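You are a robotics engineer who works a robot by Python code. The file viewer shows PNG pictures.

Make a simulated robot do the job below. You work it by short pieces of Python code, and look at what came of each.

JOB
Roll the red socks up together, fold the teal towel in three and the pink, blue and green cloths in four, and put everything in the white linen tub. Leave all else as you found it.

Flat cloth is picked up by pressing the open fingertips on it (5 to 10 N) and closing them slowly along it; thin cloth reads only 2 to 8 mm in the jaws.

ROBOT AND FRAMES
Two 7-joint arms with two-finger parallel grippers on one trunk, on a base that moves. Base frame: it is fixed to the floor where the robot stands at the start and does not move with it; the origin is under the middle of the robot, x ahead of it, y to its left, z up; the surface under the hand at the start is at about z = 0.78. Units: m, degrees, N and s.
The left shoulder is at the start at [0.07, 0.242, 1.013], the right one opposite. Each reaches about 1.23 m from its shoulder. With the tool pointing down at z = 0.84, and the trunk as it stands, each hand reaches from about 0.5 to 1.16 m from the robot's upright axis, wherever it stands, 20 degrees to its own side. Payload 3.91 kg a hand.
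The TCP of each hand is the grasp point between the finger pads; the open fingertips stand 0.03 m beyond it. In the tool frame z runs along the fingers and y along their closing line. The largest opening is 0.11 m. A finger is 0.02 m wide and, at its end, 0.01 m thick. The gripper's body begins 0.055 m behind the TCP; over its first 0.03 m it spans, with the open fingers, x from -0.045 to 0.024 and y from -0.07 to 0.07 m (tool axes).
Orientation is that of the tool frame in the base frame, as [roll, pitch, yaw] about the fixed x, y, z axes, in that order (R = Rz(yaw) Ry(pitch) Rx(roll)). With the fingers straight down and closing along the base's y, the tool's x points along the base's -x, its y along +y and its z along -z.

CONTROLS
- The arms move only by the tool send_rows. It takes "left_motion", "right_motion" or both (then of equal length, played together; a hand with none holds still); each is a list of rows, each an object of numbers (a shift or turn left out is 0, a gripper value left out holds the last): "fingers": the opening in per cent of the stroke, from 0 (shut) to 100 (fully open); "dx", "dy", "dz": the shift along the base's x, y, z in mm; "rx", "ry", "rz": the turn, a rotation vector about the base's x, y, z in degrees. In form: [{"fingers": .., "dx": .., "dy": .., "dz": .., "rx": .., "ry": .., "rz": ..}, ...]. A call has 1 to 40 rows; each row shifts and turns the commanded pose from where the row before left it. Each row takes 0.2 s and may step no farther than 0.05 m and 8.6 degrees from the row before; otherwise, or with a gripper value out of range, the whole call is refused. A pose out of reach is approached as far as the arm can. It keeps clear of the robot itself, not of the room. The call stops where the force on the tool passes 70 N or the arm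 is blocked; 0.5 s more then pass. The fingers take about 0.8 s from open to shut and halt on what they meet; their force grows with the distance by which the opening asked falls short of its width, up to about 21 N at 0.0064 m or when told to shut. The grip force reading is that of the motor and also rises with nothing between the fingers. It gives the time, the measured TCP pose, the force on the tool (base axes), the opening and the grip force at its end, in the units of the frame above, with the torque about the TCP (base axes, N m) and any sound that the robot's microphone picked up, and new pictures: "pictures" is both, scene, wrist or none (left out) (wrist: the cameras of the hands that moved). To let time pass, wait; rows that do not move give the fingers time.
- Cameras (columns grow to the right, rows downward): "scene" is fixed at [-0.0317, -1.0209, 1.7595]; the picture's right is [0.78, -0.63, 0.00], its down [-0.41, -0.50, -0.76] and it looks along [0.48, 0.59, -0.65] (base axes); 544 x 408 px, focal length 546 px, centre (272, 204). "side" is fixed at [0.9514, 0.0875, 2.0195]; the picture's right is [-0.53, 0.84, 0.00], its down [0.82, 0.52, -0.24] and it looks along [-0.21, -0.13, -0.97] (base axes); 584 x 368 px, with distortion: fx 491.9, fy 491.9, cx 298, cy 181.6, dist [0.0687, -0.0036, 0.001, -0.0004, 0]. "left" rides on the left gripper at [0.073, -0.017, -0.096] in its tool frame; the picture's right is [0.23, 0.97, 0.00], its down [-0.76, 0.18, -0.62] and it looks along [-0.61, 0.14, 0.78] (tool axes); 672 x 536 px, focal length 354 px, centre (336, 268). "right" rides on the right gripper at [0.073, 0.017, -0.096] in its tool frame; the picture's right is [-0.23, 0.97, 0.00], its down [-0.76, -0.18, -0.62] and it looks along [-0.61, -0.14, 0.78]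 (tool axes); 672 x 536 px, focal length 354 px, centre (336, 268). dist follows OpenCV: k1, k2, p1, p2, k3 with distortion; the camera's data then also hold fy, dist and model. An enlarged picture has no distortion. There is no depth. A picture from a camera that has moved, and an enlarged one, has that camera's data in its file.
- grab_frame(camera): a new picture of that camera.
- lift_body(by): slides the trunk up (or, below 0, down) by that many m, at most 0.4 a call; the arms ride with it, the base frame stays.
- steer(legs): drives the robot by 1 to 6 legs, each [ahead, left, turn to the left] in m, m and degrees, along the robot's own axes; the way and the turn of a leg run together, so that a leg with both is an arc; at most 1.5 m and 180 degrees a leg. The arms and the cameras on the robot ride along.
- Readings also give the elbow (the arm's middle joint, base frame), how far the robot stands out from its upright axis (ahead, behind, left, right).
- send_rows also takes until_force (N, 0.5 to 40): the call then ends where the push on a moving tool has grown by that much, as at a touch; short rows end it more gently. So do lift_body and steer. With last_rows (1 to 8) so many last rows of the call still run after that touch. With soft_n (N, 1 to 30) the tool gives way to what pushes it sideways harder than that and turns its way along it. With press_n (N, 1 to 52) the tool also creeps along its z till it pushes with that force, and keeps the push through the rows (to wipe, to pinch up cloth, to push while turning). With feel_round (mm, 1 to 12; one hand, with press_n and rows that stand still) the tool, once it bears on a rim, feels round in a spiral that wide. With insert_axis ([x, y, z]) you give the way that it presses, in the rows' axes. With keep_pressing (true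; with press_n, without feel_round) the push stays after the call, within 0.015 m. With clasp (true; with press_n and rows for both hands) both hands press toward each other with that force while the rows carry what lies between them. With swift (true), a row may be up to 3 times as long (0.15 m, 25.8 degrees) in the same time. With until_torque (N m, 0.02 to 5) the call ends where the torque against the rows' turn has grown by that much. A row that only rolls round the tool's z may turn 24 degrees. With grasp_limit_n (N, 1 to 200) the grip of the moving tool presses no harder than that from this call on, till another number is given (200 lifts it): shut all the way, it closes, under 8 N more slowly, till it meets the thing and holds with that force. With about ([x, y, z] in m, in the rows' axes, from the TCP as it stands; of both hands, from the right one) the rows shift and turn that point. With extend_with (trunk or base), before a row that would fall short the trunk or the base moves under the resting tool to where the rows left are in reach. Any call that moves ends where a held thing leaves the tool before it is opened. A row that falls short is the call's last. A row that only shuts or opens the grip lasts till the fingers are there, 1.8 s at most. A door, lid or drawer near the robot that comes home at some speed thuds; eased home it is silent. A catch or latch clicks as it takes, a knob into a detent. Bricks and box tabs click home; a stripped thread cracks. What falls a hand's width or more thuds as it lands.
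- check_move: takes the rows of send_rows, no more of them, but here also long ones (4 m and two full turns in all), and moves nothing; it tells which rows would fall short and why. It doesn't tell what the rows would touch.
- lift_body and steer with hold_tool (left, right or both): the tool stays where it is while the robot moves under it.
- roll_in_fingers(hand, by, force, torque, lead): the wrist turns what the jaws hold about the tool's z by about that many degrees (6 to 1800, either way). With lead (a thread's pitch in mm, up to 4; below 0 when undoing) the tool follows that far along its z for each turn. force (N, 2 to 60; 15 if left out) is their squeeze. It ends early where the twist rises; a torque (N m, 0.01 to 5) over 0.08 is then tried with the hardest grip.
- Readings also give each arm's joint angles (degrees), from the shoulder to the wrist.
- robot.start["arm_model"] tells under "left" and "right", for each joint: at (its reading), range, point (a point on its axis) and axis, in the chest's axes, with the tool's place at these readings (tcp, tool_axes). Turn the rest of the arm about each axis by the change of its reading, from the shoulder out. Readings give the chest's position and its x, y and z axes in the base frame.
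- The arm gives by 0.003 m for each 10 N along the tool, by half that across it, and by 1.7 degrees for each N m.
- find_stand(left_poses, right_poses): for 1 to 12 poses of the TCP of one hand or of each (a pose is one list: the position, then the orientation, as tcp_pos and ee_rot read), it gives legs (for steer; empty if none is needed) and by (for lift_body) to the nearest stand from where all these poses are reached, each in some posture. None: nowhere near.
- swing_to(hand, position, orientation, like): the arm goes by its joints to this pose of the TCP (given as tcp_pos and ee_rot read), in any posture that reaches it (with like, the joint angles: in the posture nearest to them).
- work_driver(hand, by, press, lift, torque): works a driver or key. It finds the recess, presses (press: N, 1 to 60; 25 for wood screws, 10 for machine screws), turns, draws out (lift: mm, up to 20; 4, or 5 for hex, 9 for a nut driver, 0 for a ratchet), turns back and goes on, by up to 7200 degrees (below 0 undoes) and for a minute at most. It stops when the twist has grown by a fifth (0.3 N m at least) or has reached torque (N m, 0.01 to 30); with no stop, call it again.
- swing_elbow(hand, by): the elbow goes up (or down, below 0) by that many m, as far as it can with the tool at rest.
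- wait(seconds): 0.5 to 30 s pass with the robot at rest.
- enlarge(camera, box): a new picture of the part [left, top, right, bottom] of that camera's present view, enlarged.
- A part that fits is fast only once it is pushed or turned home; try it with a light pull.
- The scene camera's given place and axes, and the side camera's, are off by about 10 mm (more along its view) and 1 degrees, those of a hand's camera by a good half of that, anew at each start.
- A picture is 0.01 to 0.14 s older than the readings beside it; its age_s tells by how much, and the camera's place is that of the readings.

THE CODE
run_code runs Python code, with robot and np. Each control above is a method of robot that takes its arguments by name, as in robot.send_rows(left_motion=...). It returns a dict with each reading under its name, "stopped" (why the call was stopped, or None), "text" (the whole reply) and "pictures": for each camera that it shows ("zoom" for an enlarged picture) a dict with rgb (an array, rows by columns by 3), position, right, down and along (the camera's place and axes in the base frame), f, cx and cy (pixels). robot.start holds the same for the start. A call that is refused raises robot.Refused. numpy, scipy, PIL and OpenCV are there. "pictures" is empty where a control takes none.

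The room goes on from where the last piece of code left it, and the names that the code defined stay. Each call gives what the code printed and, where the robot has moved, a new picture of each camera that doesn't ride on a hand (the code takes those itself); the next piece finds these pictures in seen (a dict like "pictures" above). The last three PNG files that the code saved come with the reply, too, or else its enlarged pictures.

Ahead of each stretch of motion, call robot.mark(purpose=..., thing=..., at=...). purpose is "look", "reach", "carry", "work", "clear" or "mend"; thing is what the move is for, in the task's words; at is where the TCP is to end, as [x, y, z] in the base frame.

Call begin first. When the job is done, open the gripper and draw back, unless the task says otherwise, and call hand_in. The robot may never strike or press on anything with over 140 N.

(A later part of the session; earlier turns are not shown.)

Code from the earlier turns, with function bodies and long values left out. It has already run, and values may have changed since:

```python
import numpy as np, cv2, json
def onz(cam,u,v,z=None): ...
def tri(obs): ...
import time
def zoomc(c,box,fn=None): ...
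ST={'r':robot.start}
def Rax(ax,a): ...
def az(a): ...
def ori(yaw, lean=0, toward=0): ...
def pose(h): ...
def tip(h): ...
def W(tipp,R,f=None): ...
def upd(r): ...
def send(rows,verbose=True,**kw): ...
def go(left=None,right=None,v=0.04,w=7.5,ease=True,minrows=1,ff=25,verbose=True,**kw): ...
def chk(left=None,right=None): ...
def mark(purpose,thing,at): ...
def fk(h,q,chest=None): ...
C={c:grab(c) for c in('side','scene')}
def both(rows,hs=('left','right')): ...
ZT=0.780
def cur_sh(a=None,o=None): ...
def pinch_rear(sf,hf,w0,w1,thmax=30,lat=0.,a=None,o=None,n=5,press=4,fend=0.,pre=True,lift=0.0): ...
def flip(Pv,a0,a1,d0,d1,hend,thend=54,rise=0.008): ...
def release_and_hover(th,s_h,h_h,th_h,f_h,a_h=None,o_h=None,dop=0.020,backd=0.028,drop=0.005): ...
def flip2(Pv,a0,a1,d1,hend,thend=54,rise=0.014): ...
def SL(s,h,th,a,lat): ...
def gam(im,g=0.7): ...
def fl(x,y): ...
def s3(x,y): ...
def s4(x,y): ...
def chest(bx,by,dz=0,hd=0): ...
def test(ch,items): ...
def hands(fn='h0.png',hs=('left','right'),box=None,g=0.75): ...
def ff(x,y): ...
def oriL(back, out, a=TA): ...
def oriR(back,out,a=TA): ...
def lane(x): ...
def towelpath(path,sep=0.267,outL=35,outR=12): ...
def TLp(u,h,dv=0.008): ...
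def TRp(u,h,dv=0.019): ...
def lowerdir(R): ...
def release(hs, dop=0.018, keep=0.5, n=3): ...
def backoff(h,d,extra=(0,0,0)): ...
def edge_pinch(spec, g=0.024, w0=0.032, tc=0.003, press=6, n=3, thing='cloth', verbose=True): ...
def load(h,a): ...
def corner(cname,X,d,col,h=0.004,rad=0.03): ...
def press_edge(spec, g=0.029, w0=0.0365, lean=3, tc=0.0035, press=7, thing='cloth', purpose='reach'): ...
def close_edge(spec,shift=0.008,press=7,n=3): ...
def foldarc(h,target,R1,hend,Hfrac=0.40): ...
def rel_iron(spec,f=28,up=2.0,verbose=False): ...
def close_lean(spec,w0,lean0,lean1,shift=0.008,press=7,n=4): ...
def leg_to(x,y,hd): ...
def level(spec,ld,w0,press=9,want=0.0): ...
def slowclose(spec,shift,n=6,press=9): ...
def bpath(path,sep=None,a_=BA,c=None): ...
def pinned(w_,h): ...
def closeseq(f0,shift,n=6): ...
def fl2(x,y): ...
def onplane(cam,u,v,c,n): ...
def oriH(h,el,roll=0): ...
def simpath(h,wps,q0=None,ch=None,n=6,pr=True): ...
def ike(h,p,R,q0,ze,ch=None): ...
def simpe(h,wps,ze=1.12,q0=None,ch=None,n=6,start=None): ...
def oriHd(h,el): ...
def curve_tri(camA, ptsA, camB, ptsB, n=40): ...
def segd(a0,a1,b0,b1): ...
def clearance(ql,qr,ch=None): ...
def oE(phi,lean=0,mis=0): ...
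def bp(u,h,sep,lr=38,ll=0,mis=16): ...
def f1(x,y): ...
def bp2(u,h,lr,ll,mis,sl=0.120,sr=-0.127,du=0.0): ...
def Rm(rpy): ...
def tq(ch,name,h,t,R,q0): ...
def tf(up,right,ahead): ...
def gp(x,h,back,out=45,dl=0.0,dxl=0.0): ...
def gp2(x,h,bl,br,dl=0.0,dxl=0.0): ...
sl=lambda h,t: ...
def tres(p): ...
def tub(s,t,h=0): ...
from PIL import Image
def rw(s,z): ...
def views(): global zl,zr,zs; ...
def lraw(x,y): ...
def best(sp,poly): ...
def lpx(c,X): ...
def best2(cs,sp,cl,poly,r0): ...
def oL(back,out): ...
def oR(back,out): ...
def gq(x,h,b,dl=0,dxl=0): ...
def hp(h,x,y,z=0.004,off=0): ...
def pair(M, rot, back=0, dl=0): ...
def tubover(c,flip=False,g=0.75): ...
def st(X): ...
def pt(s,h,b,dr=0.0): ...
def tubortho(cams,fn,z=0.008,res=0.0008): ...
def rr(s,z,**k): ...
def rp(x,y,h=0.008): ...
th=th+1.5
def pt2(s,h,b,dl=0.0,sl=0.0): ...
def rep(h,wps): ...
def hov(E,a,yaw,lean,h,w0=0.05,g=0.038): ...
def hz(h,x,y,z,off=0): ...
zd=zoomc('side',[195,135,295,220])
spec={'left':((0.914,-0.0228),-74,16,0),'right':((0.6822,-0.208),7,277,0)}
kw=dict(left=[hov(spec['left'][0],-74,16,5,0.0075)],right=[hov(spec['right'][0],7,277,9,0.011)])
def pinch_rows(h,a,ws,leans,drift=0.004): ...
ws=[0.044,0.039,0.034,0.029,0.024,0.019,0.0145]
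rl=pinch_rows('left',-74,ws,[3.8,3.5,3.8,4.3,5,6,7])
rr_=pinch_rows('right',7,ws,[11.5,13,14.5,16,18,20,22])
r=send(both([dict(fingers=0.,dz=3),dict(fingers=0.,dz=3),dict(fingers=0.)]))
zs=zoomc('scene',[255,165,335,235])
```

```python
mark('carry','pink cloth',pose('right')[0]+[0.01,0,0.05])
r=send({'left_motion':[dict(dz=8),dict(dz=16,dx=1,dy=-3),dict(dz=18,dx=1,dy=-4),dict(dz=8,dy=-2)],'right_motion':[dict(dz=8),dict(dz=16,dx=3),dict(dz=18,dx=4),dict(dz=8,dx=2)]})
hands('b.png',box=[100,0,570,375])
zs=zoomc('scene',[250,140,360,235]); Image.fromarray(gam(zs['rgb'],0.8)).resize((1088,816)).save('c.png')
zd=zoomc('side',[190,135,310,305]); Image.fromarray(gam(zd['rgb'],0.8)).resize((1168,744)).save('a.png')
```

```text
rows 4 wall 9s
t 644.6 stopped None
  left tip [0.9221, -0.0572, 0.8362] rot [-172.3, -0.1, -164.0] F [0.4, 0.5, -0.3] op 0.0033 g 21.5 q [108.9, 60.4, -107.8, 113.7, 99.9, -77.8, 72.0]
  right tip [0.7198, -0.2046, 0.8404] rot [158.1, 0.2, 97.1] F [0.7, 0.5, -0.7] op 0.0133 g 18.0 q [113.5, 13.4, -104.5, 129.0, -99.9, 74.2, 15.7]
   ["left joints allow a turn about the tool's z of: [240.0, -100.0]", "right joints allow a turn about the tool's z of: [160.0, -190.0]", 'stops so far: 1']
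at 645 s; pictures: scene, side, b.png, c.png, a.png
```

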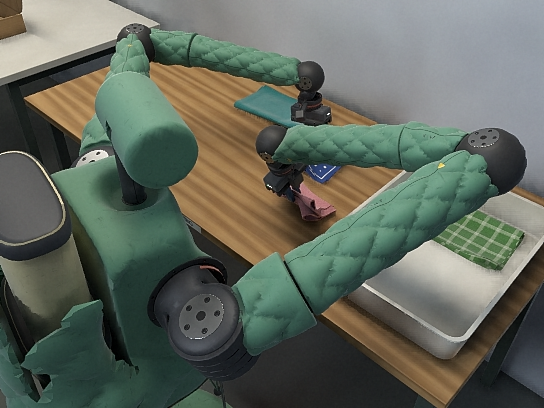

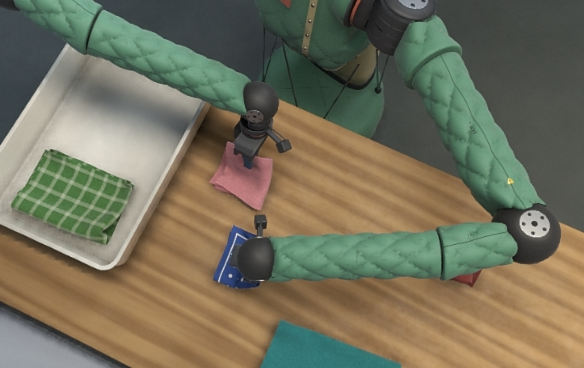

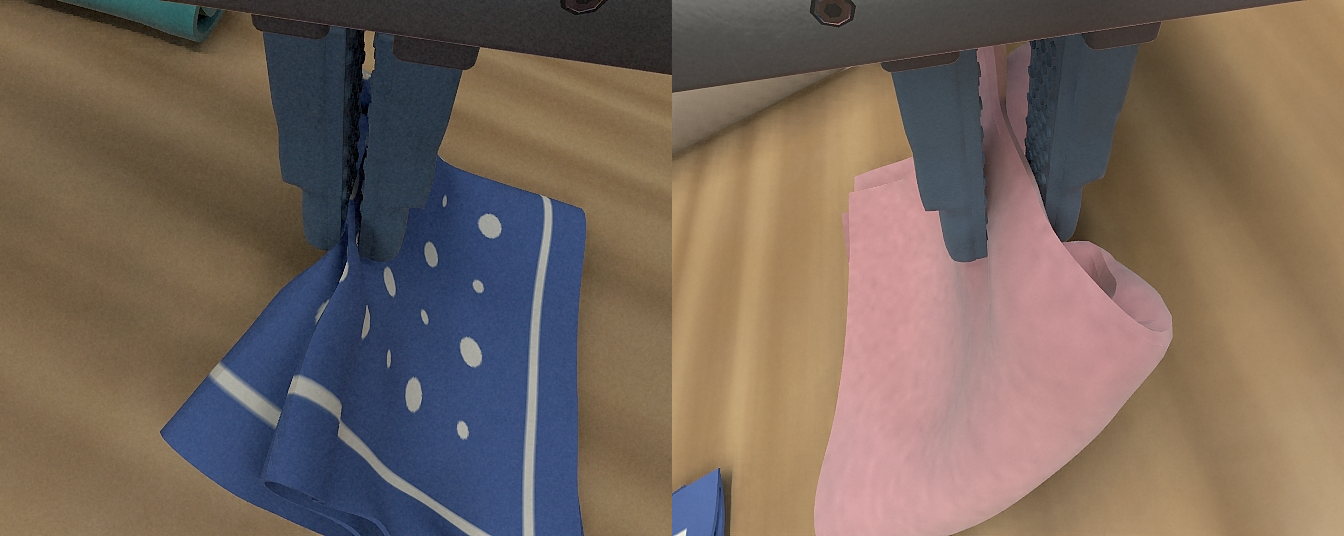

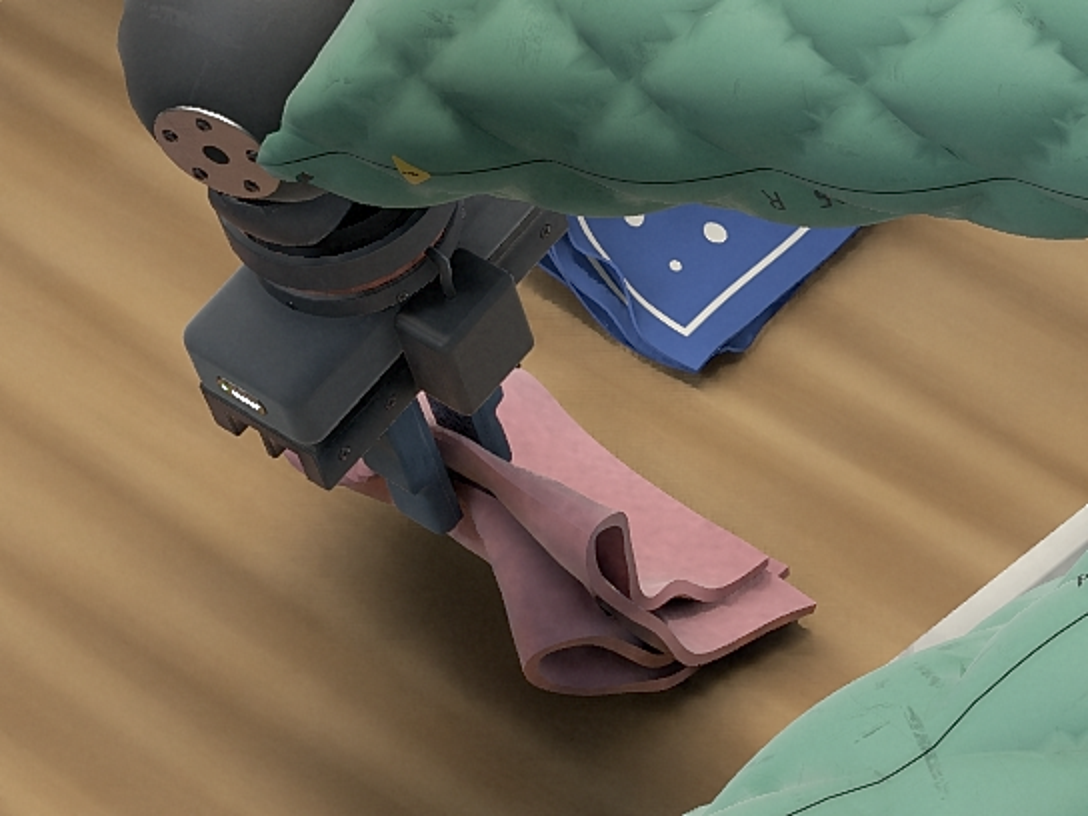

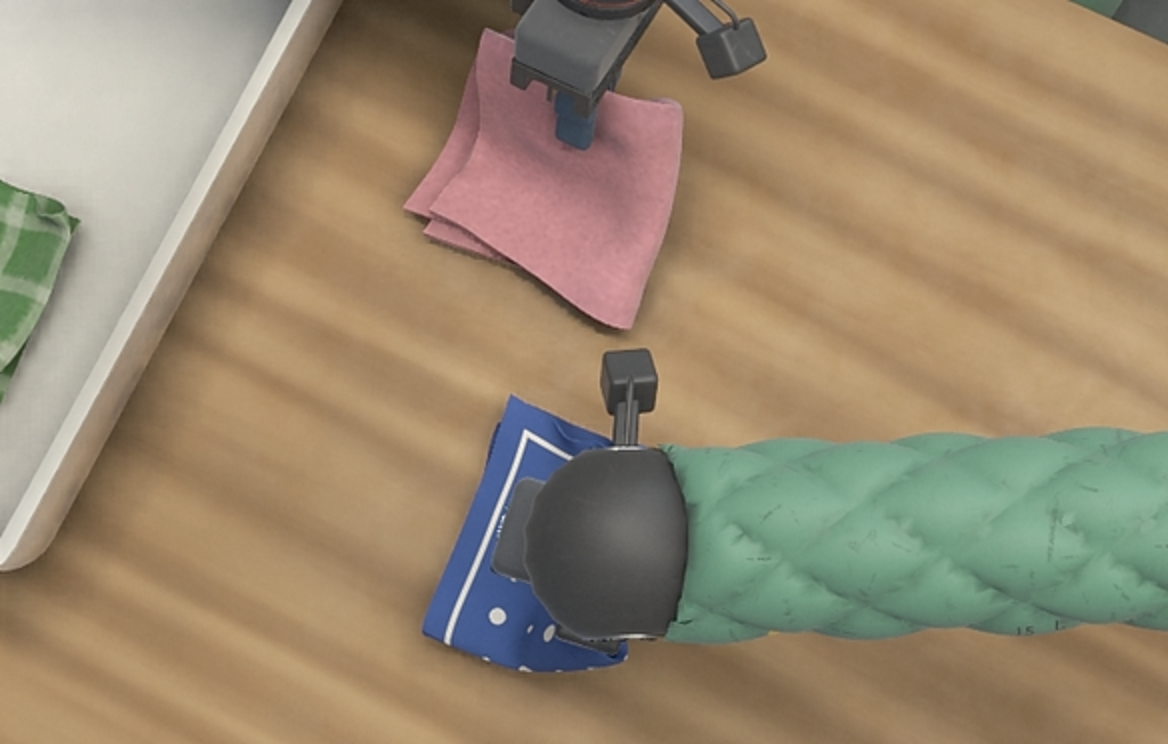

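```python
def hold(P,a,yaw,lean): return W(P,ori(yaw,-lean,a),0)
wr=[hold((0.74,-0.205,ZT+0.14),7,277,22),hold((0.745,-0.25,ZT+0.235),-5,265,22),hold((0.735,-0.45,ZT+0.26),-45,225,22),hold(tub(-0.168,-0.10,0.235),th-90,180+th,22),hold(tub(-0.168,-0.11,0.17),th-90,180+th,24)]
wl=[hold((0.925,-0.075,ZT+0.14),-74,16,8),hold((0.915,-0.095,ZT+0.215),-85,5,9),hold((0.885,-0.14,ZT+0.25),-115,-25,10),hold((0.85,-0.19,ZT+0.255),-145,-55,12),hold((0.83,-0.22,ZT+0.255),-160,-70,13)]
for k in range(1,6):
    ql=simpath('left',wl[:k],pr=False); qr=simpath('right',wr[:k],pr=False)
    print(np.round(ql).astype(int).tolist(),np.round(fk('left',ql)[2][3],2),np.round(qr).astype(int).tolist(),np.round(fk('right',qr)[2][3],2),round(clearance(ql,qr),3))
assert 'every row' in chk(wl,wr)['text']
mark('carry','pink cloth',wr[-1][0])
r=go(left=wl[:2],right=wr[:2],v=0.033); assert not r['stopped']
hands('a.png')
zs=zoomc('scene',[240,40,400,200]); Image.fromarray(gam(zs['rgb'],0.8)).resize((1088,816)).save('c.png')
```

```text
[113, 58, -105, 111, 105, -83, 72] [0.61 0.35 1.13] [117, 16, -100, 125, -92, 76, 8] [ 0.7  -0.7   1.25] 0.26
[116, 56, -101, 109, 111, -88, 62] [0.61 0.34 1.15] [124, 20, -96, 123, -82, 83, 12] [ 0.66 -0.74  1.3 ] 0.262
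[115, 52, -96, 109, 117, -92, 37] [0.64 0.31 1.16] [131, 37, -103, 128, -75, 94, 36] [ 0.56 -0.87  1.3 ] 0.349
[113, 48, -92, 109, 121, -96, 14] [0.67 0.28 1.16] [134, 58, -114, 129, -77, 105, 51] [ 0.44 -1.    1.22] 0.446
[112, 44, -90, 110, 123, -98, 4] [0.69 0.25 1.16] [130, 59, -118, 131, -84, 102, 53] [ 0.45 -1.01  1.2 ] 0.402
check 19 every row is in reach
rows 8 wall 18s
t 647.3 stopped None
  left tip [0.9147, -0.095, 0.995] rot [-171.3, -0.1, -175.0] F [0.5, 0.5, -0.6] op 0.0033 g 21.2 q [116.6, 56.2, -100.4, 109.9, 111.3, -88.2, 63.3]
  right tip [0.7446, -0.2496, 1.0152] rot [158.2, 0.1, 85.2] F [0.6, 0.6, -0.8] op 0.0133 g 17.5 q [123.9, 20.6, -95.2, 123.7, -81.5, 83.1, 12.1]
   ["left joints allow a turn about the tool's z of: [240.0, -110.0]", "right joints allow a turn about the tool's z of: [160.0, -180.0]", 'stops so far: 1']
at 649 s; pictures: scene, side, a.png, c.png
```

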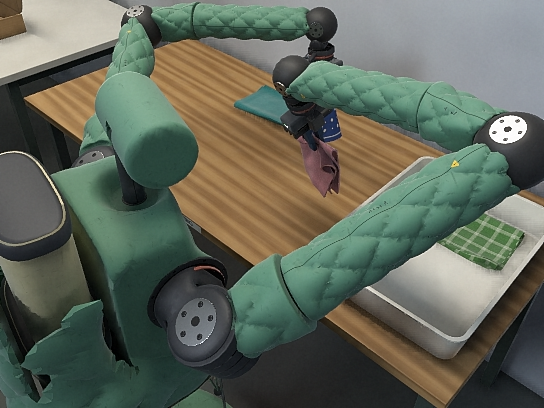

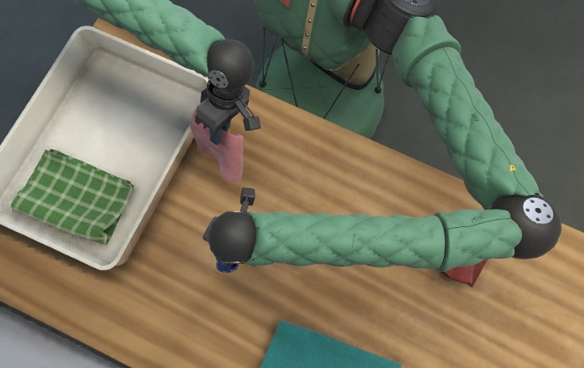

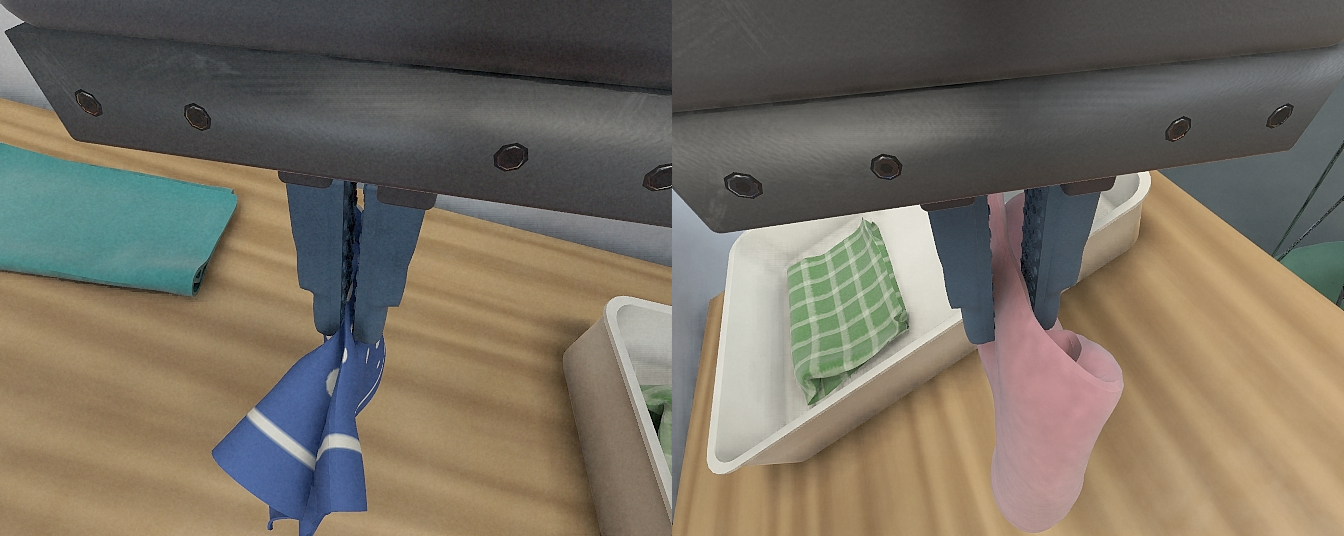

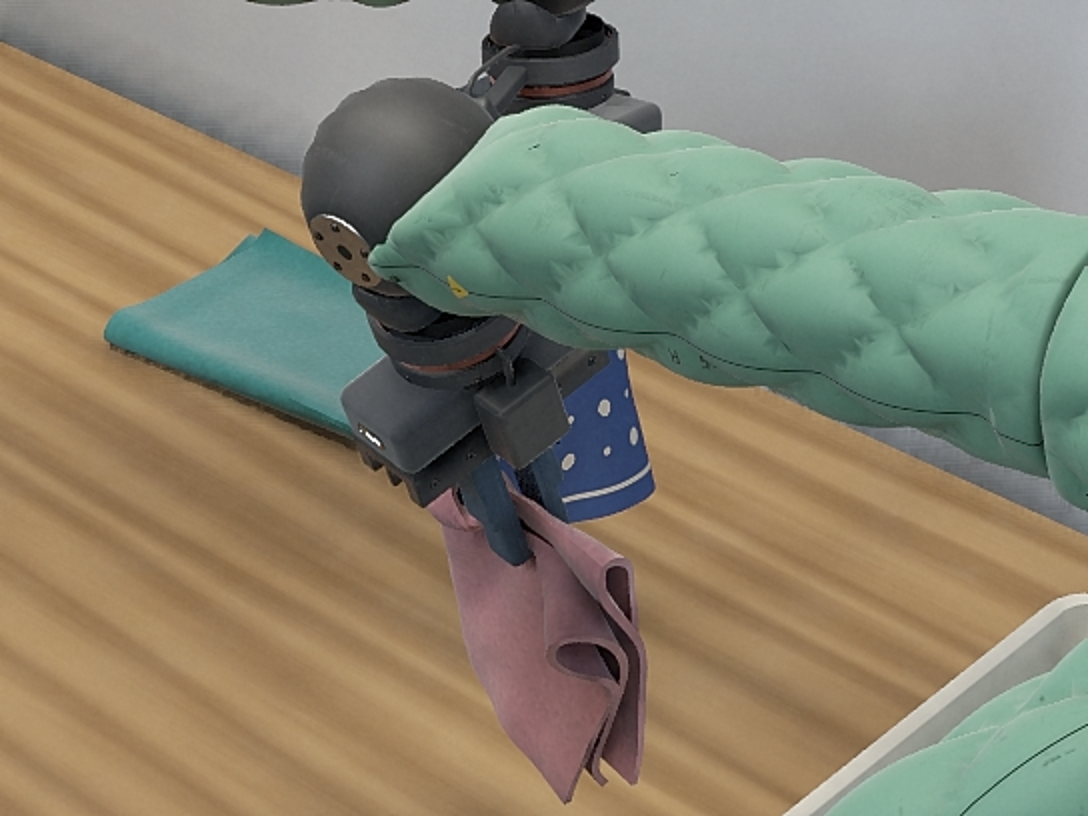

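```python
mark('carry','pink cloth',wr[-1][0])
r=go(left=wl[2:],right=wr[2:],v=0.035); print(r['right_elbow'])
time.sleep(0.8)
hands('a.png')
zs=zoomc('scene',[320,200,500,335]); Image.fromarray(gam(zs['rgb'],0.8)).resize((1088,816)).save('c.png')
zd=zoomc('side',[20,0,220,150]); Image.fromarray(gam(zd['rgb'],0.8)).resize((1168,744)).save('b.png')
```

```text
rows 16 wall 33s
t 653.4 stopped None
  left tip [0.8318, -0.2201, 1.0345] rot [-166.8, 0.2, 110.2] F [0.6, 0.7, -0.7] op 0.0033 g 20.8 q [112.1, 44.8, -90.3, 110.6, 123.0, -97.5, 4.1]
  right tip [0.7241, -0.6776, 0.9499] rot [155.8, -0.2, 8.1] F [0.3, 0.4, -0.5] op 0.0129 g 16.4 q [130.2, 58.9, -116.7, 132.4, -84.2, 103.0, 53.9]
   ["left joints allow a turn about the tool's z of: [180.0, -200.0]", "right joints allow a turn about the tool's z of: [120.0, -220.0]", 'stops so far: 1']
[0.442, -1.013, 1.2]
at 655 s; pictures: scene, side, a.png, c.png, b.png
```

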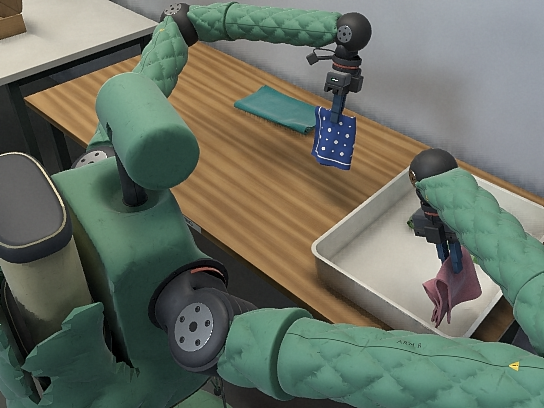

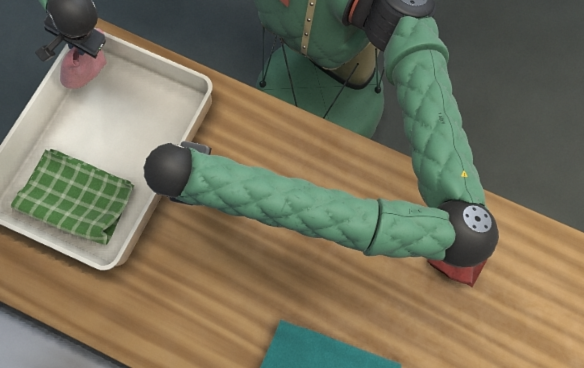

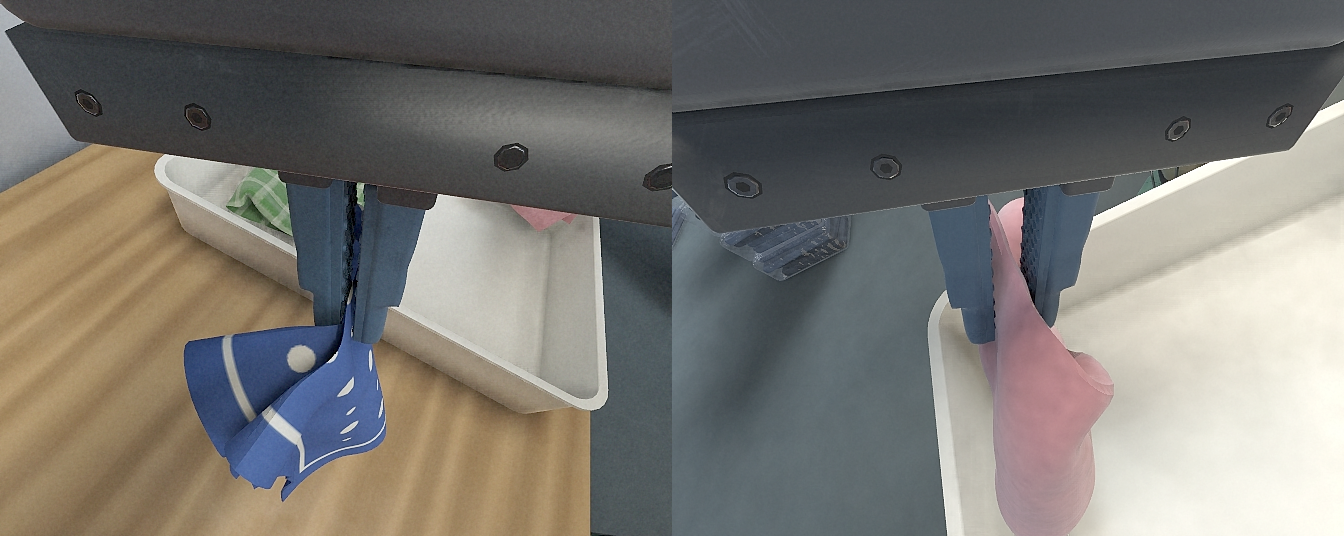

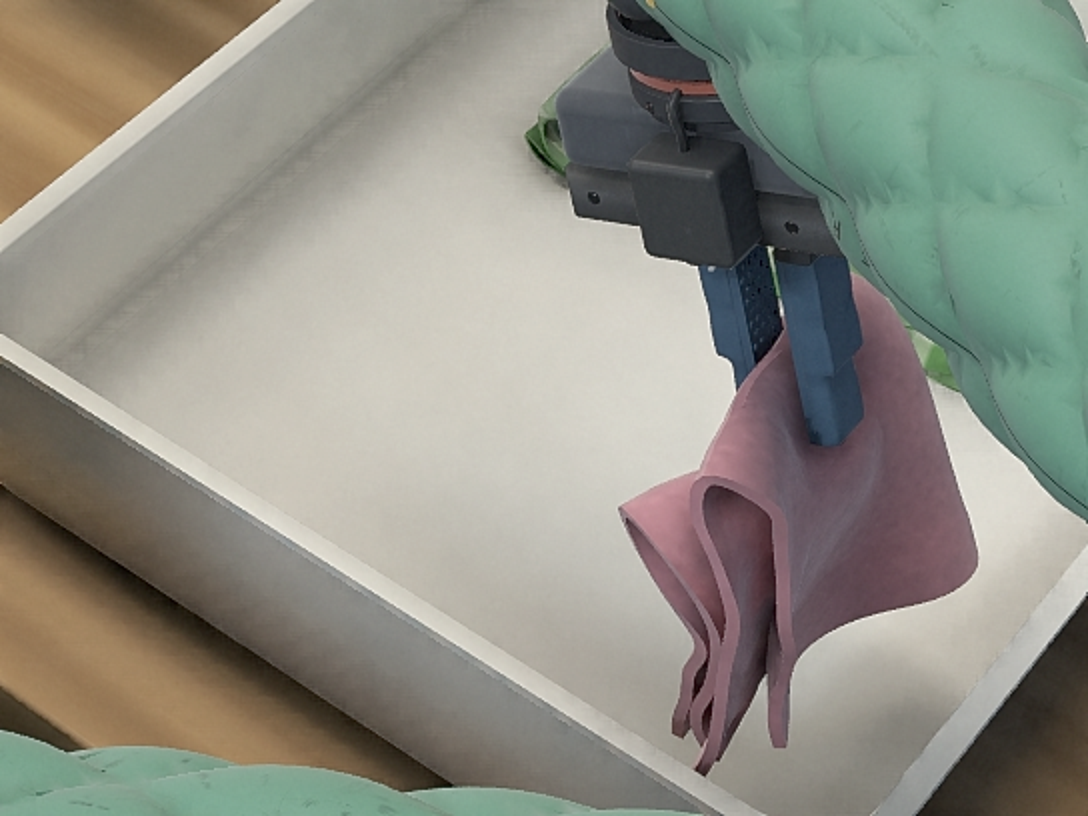

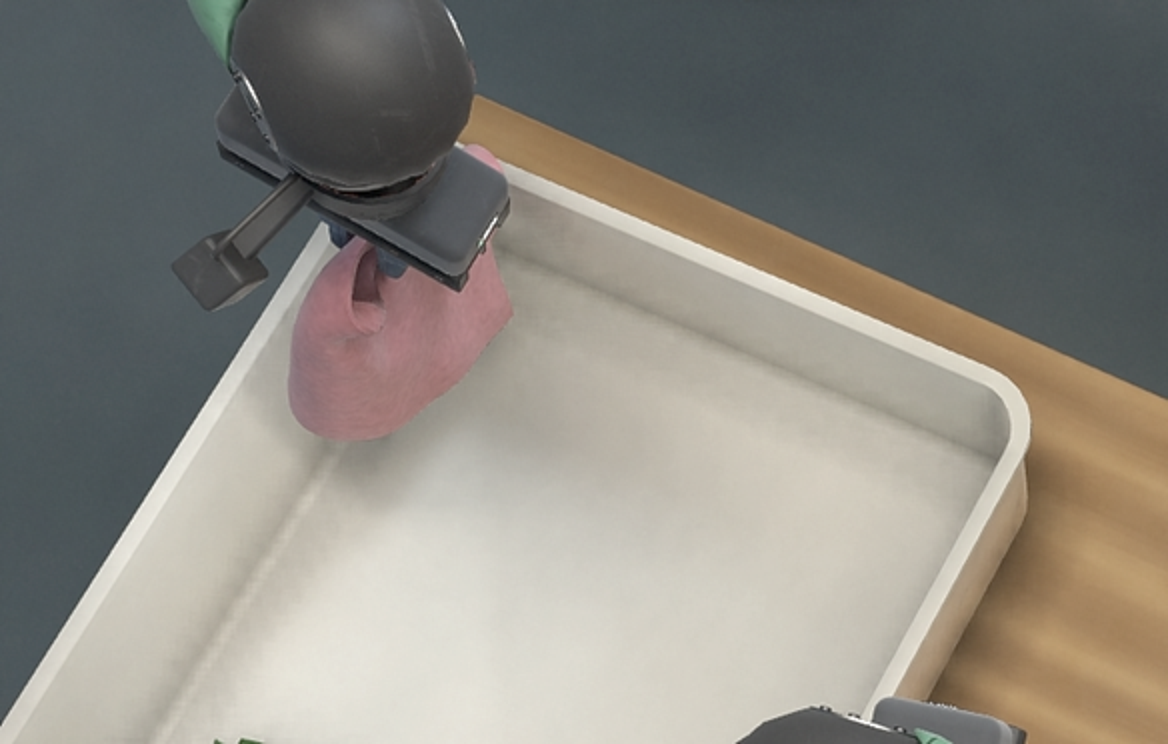

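```python
for n_,ob in (('top loop open side',[(zs,722/2,480/2),(zd,483/2,150/2)]),('lower nose corner',[(zs,622/2,510/2),(zd,512/2,315/2)]),('spine bottom',[(zs,972/2,572/2),(zd,305/2,425/2)]),('lowest',[(zs,700/2,774/2),(C['left'],672-580,536-217)]),('lowest2',[(zs,700/2,774/2),(C['left'],672-545,536-231)])):
    X,res=tri(ob); print(n_,st(X),np.round(res[0],1))
print(st(tip('right')))
zl=zoomc('left',[60,270,200,380]); Image.fromarray(gam(zl['rgb'][::-1,::-1],0.7)).save('a.png')
```

```text
top loop open side [-0.2242 -0.0926  0.1761] [-20.5   2.3]
lower nose corner [-0.1819 -0.0635  0.1068] [ 3.5 -0.2]
spine bottom [-0.0933 -0.1554  0.0707] [-3.2  0.6]
lowest [-0.2407 -0.1322  0.077 ] [ 0.9 -0.2]
lowest2 [-0.212  -0.1217  0.0381] [-3.   1.3]
[-0.1672 -0.1098  0.1699]
at 655 s; pictures: a.png
```

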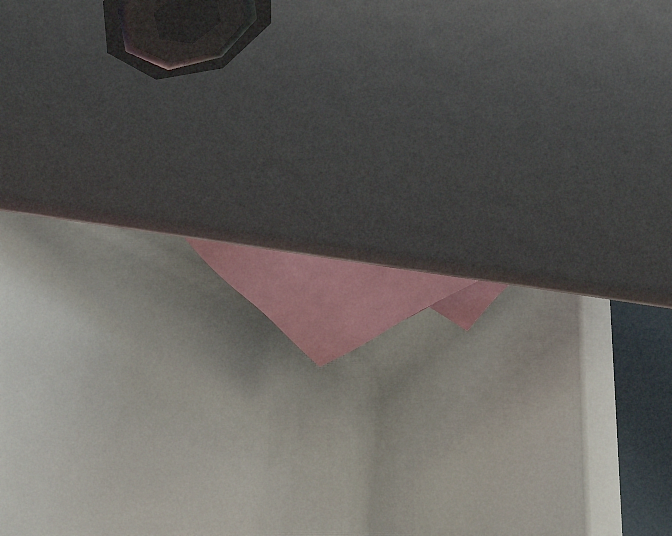

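```python
def hp_(s,t,h,l): return hold(tub(s,t,h),th-90,180+th,l)
wr=[hp_(-0.167,-0.124,0.152,25),hp_(-0.167,-0.112,0.132,27),hp_(-0.166,-0.090,0.113,28),hp_(-0.164,-0.068,0.094,27),hp_(-0.162,-0.052,0.072,25)]
q=simpath('right',wr,pr=False); print(np.round(q))
mark('carry','pink cloth',hp_(-0.162,-0.045,0.02,22)[0])
r=go(right=wr,v=0.016); print(r['right_elbow'])
hands('a.png')
zs=zoomc('scene',[320,200,500,335]); Image.fromarray(gam(zs['rgb'],0.8)).resize((1088,816)).save('c.png')
zd=zoomc('side',[20,0,220,150]); Image.fromarray(gam(zd['rgb'],0.8)).resize((1168,744)).save('b.png')
```

```text
[ 121.   50. -119.  134.  -90.   96.   65.]
rows 10 wall 23s
t 657.5 stopped None
  right tip [0.7209, -0.6195, 0.8522] rot [154.9, 0.1, 8.2] F [0.4, 0.4, -0.5] op 0.0129 g 16.9 q [121.9, 51.1, -119.8, 135.2, -89.8, 96.4, 65.4]
   ["right joints allow a turn about the tool's z of: [100.0, -230.0]", 'stops so far: 1']
[0.52, -0.974, 1.191]
at 658 s; pictures: scene, side, a.png, c.png, b.png
```

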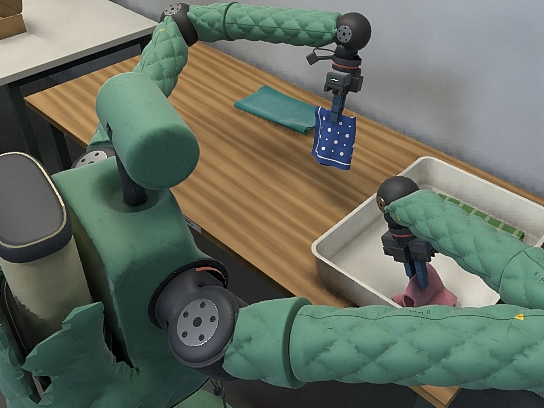

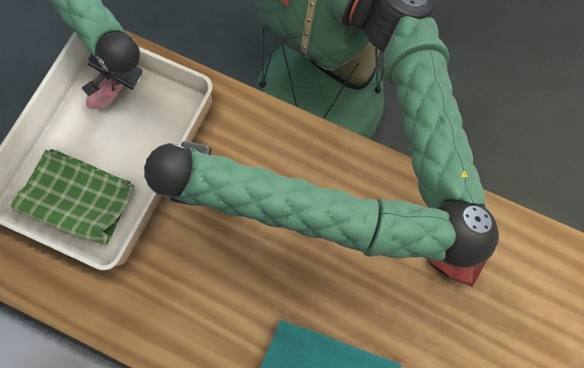

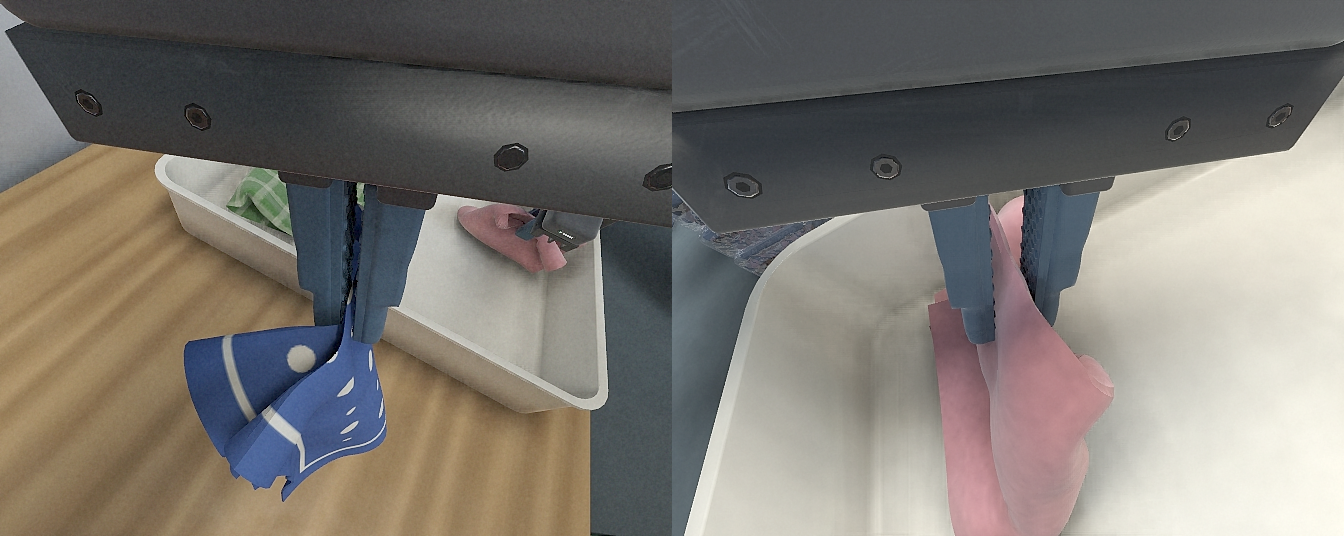

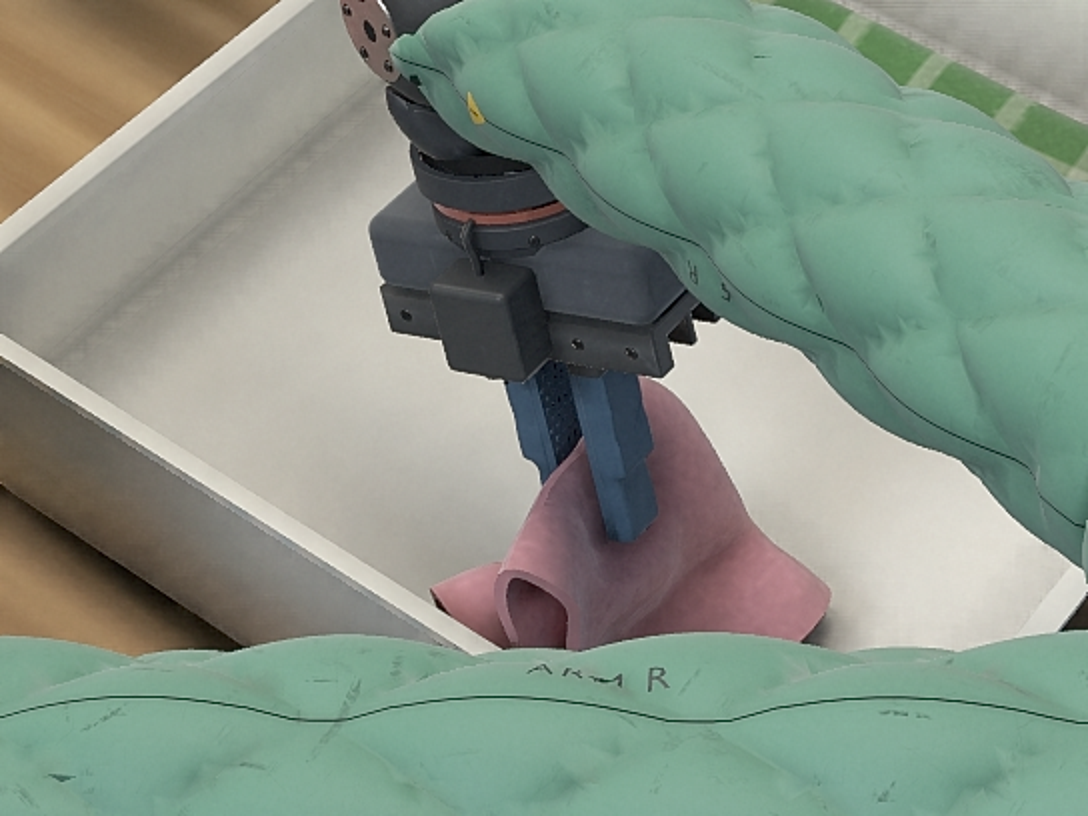

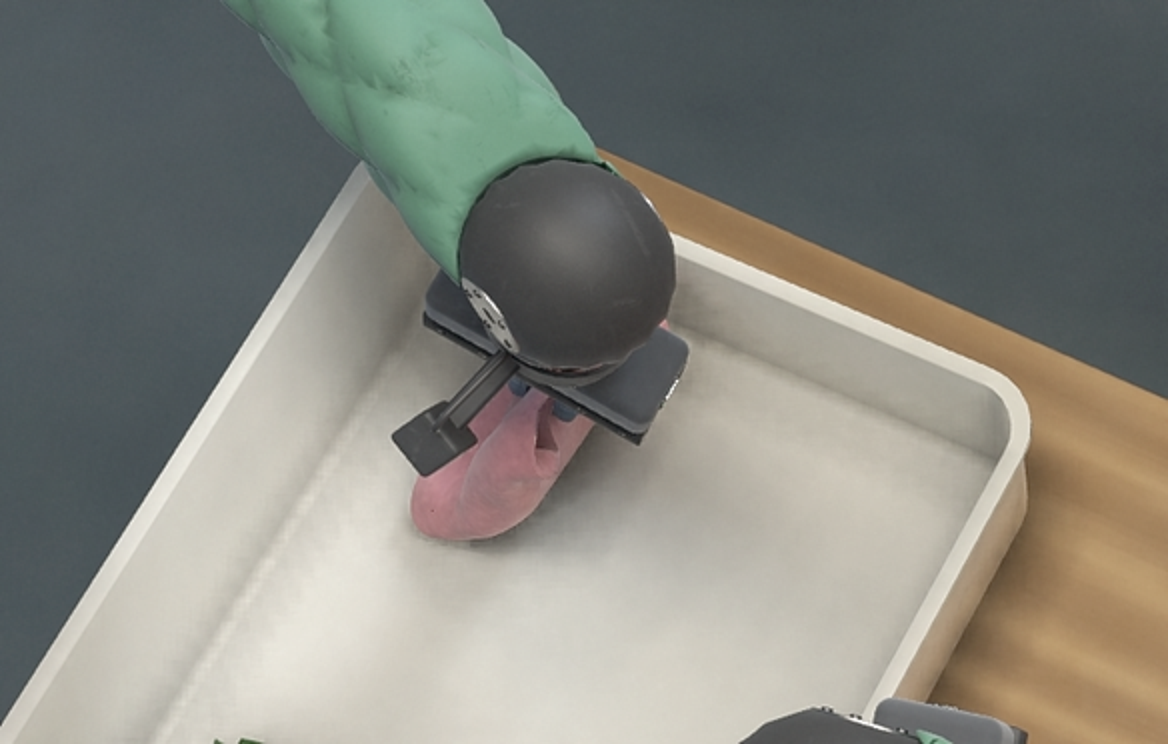

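```python
zl=zoomc('left',[80,240,230,360]); Image.fromarray(gam(zl['rgb'][::-1,::-1],0.7)).resize((1008,804)).save('a.png')
for p in ((930,305),(938,400),(955,530)): print(st(onz(C['right'],672-(p[0]-672),536-p[1],ZT+0.018)))
print(st(tri([(zs,830/2,595/2),(zd,412/2,512/2)])[0]), st(tri([(zs,432/2,592/2),(C['left'],672-548,536-271)])[0]))
```

```text
[-0.2261 -0.1221  0.018 ]
[-0.1614 -0.1236  0.018 ]
[-0.0996 -0.1218  0.018 ]
[-0.086  -0.1115  0.0166] [-0.2144 -0.0144  0.0513]
at 658 s; pictures: a.png
```

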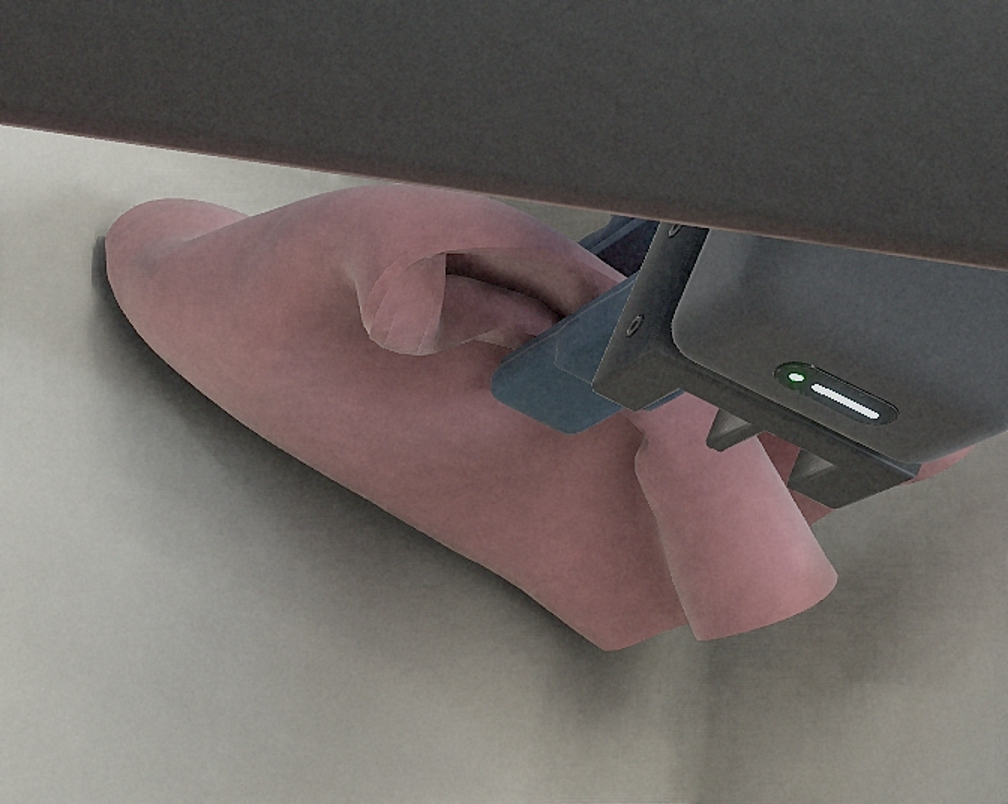

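```python
wr=[hp_(-0.163,-0.037,0.052,25),hp_(-0.164,-0.024,0.034,25),hp_(-0.165,-0.017,0.021,25)]
r=go(right=wr,v=0.014)
v_=az(th+90)*1000
def rt(t,z,**k): return dict(dx=float(v_[0]*t),dy=float(v_[1]*t),dz=z*1000.,**k)
mark('clear','pink cloth',pose('right')[0]+0.02*az(th+90)+[0,0,0.01])
r=send({'right_motion':[rt(0.003,0.001,fingers=20.),rt(0.005,0.003,fingers=30.),rt(0.005,0.003,fingers=38.),dict(fingers=38.)]})
hands('a.png')
zl=zoomc('left',[80,220,250,356]); Image.fromarray(gam(zl['rgb'][::-1,::-1],0.7)).resize((1008,804)).save('b.png')
zs=zoomc('scene',[340,230,480,335]); Image.fromarray(gam(zs['rgb'],0.8)).resize((1088,816)).save('c.png')
```

```text
rows 6 wall 8s
t 659.0 stopped None
  right tip [0.7126, -0.5859, 0.8013] rot [155.1, -0.1, 7.8] F [0.5, 0.5, 0.3] op 0.0129 g 16.8 q [117.1, 46.4, -121.0, 136.1, -92.9, 93.2, 72.5]
   ["right joints allow a turn about the tool's z of: [100.0, -240.0]", 'stops so far: 1']
rows 4 wall 4s
t 660.0 stopped None
  right tip [0.7113, -0.5732, 0.8082] rot [155.1, 0.0, 7.9] F [0.2, 0.5, -0.3] op 0.0414 g 0.0 q [117.1, 45.0, -119.8, 136.0, -91.4, 93.6, 73.5]
   ["right joints allow a turn about the tool's z of: [100.0, -240.0]", 'stops so far: 1']
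at 660 s; pictures: scene, side, a.png, b.png, c.png
```

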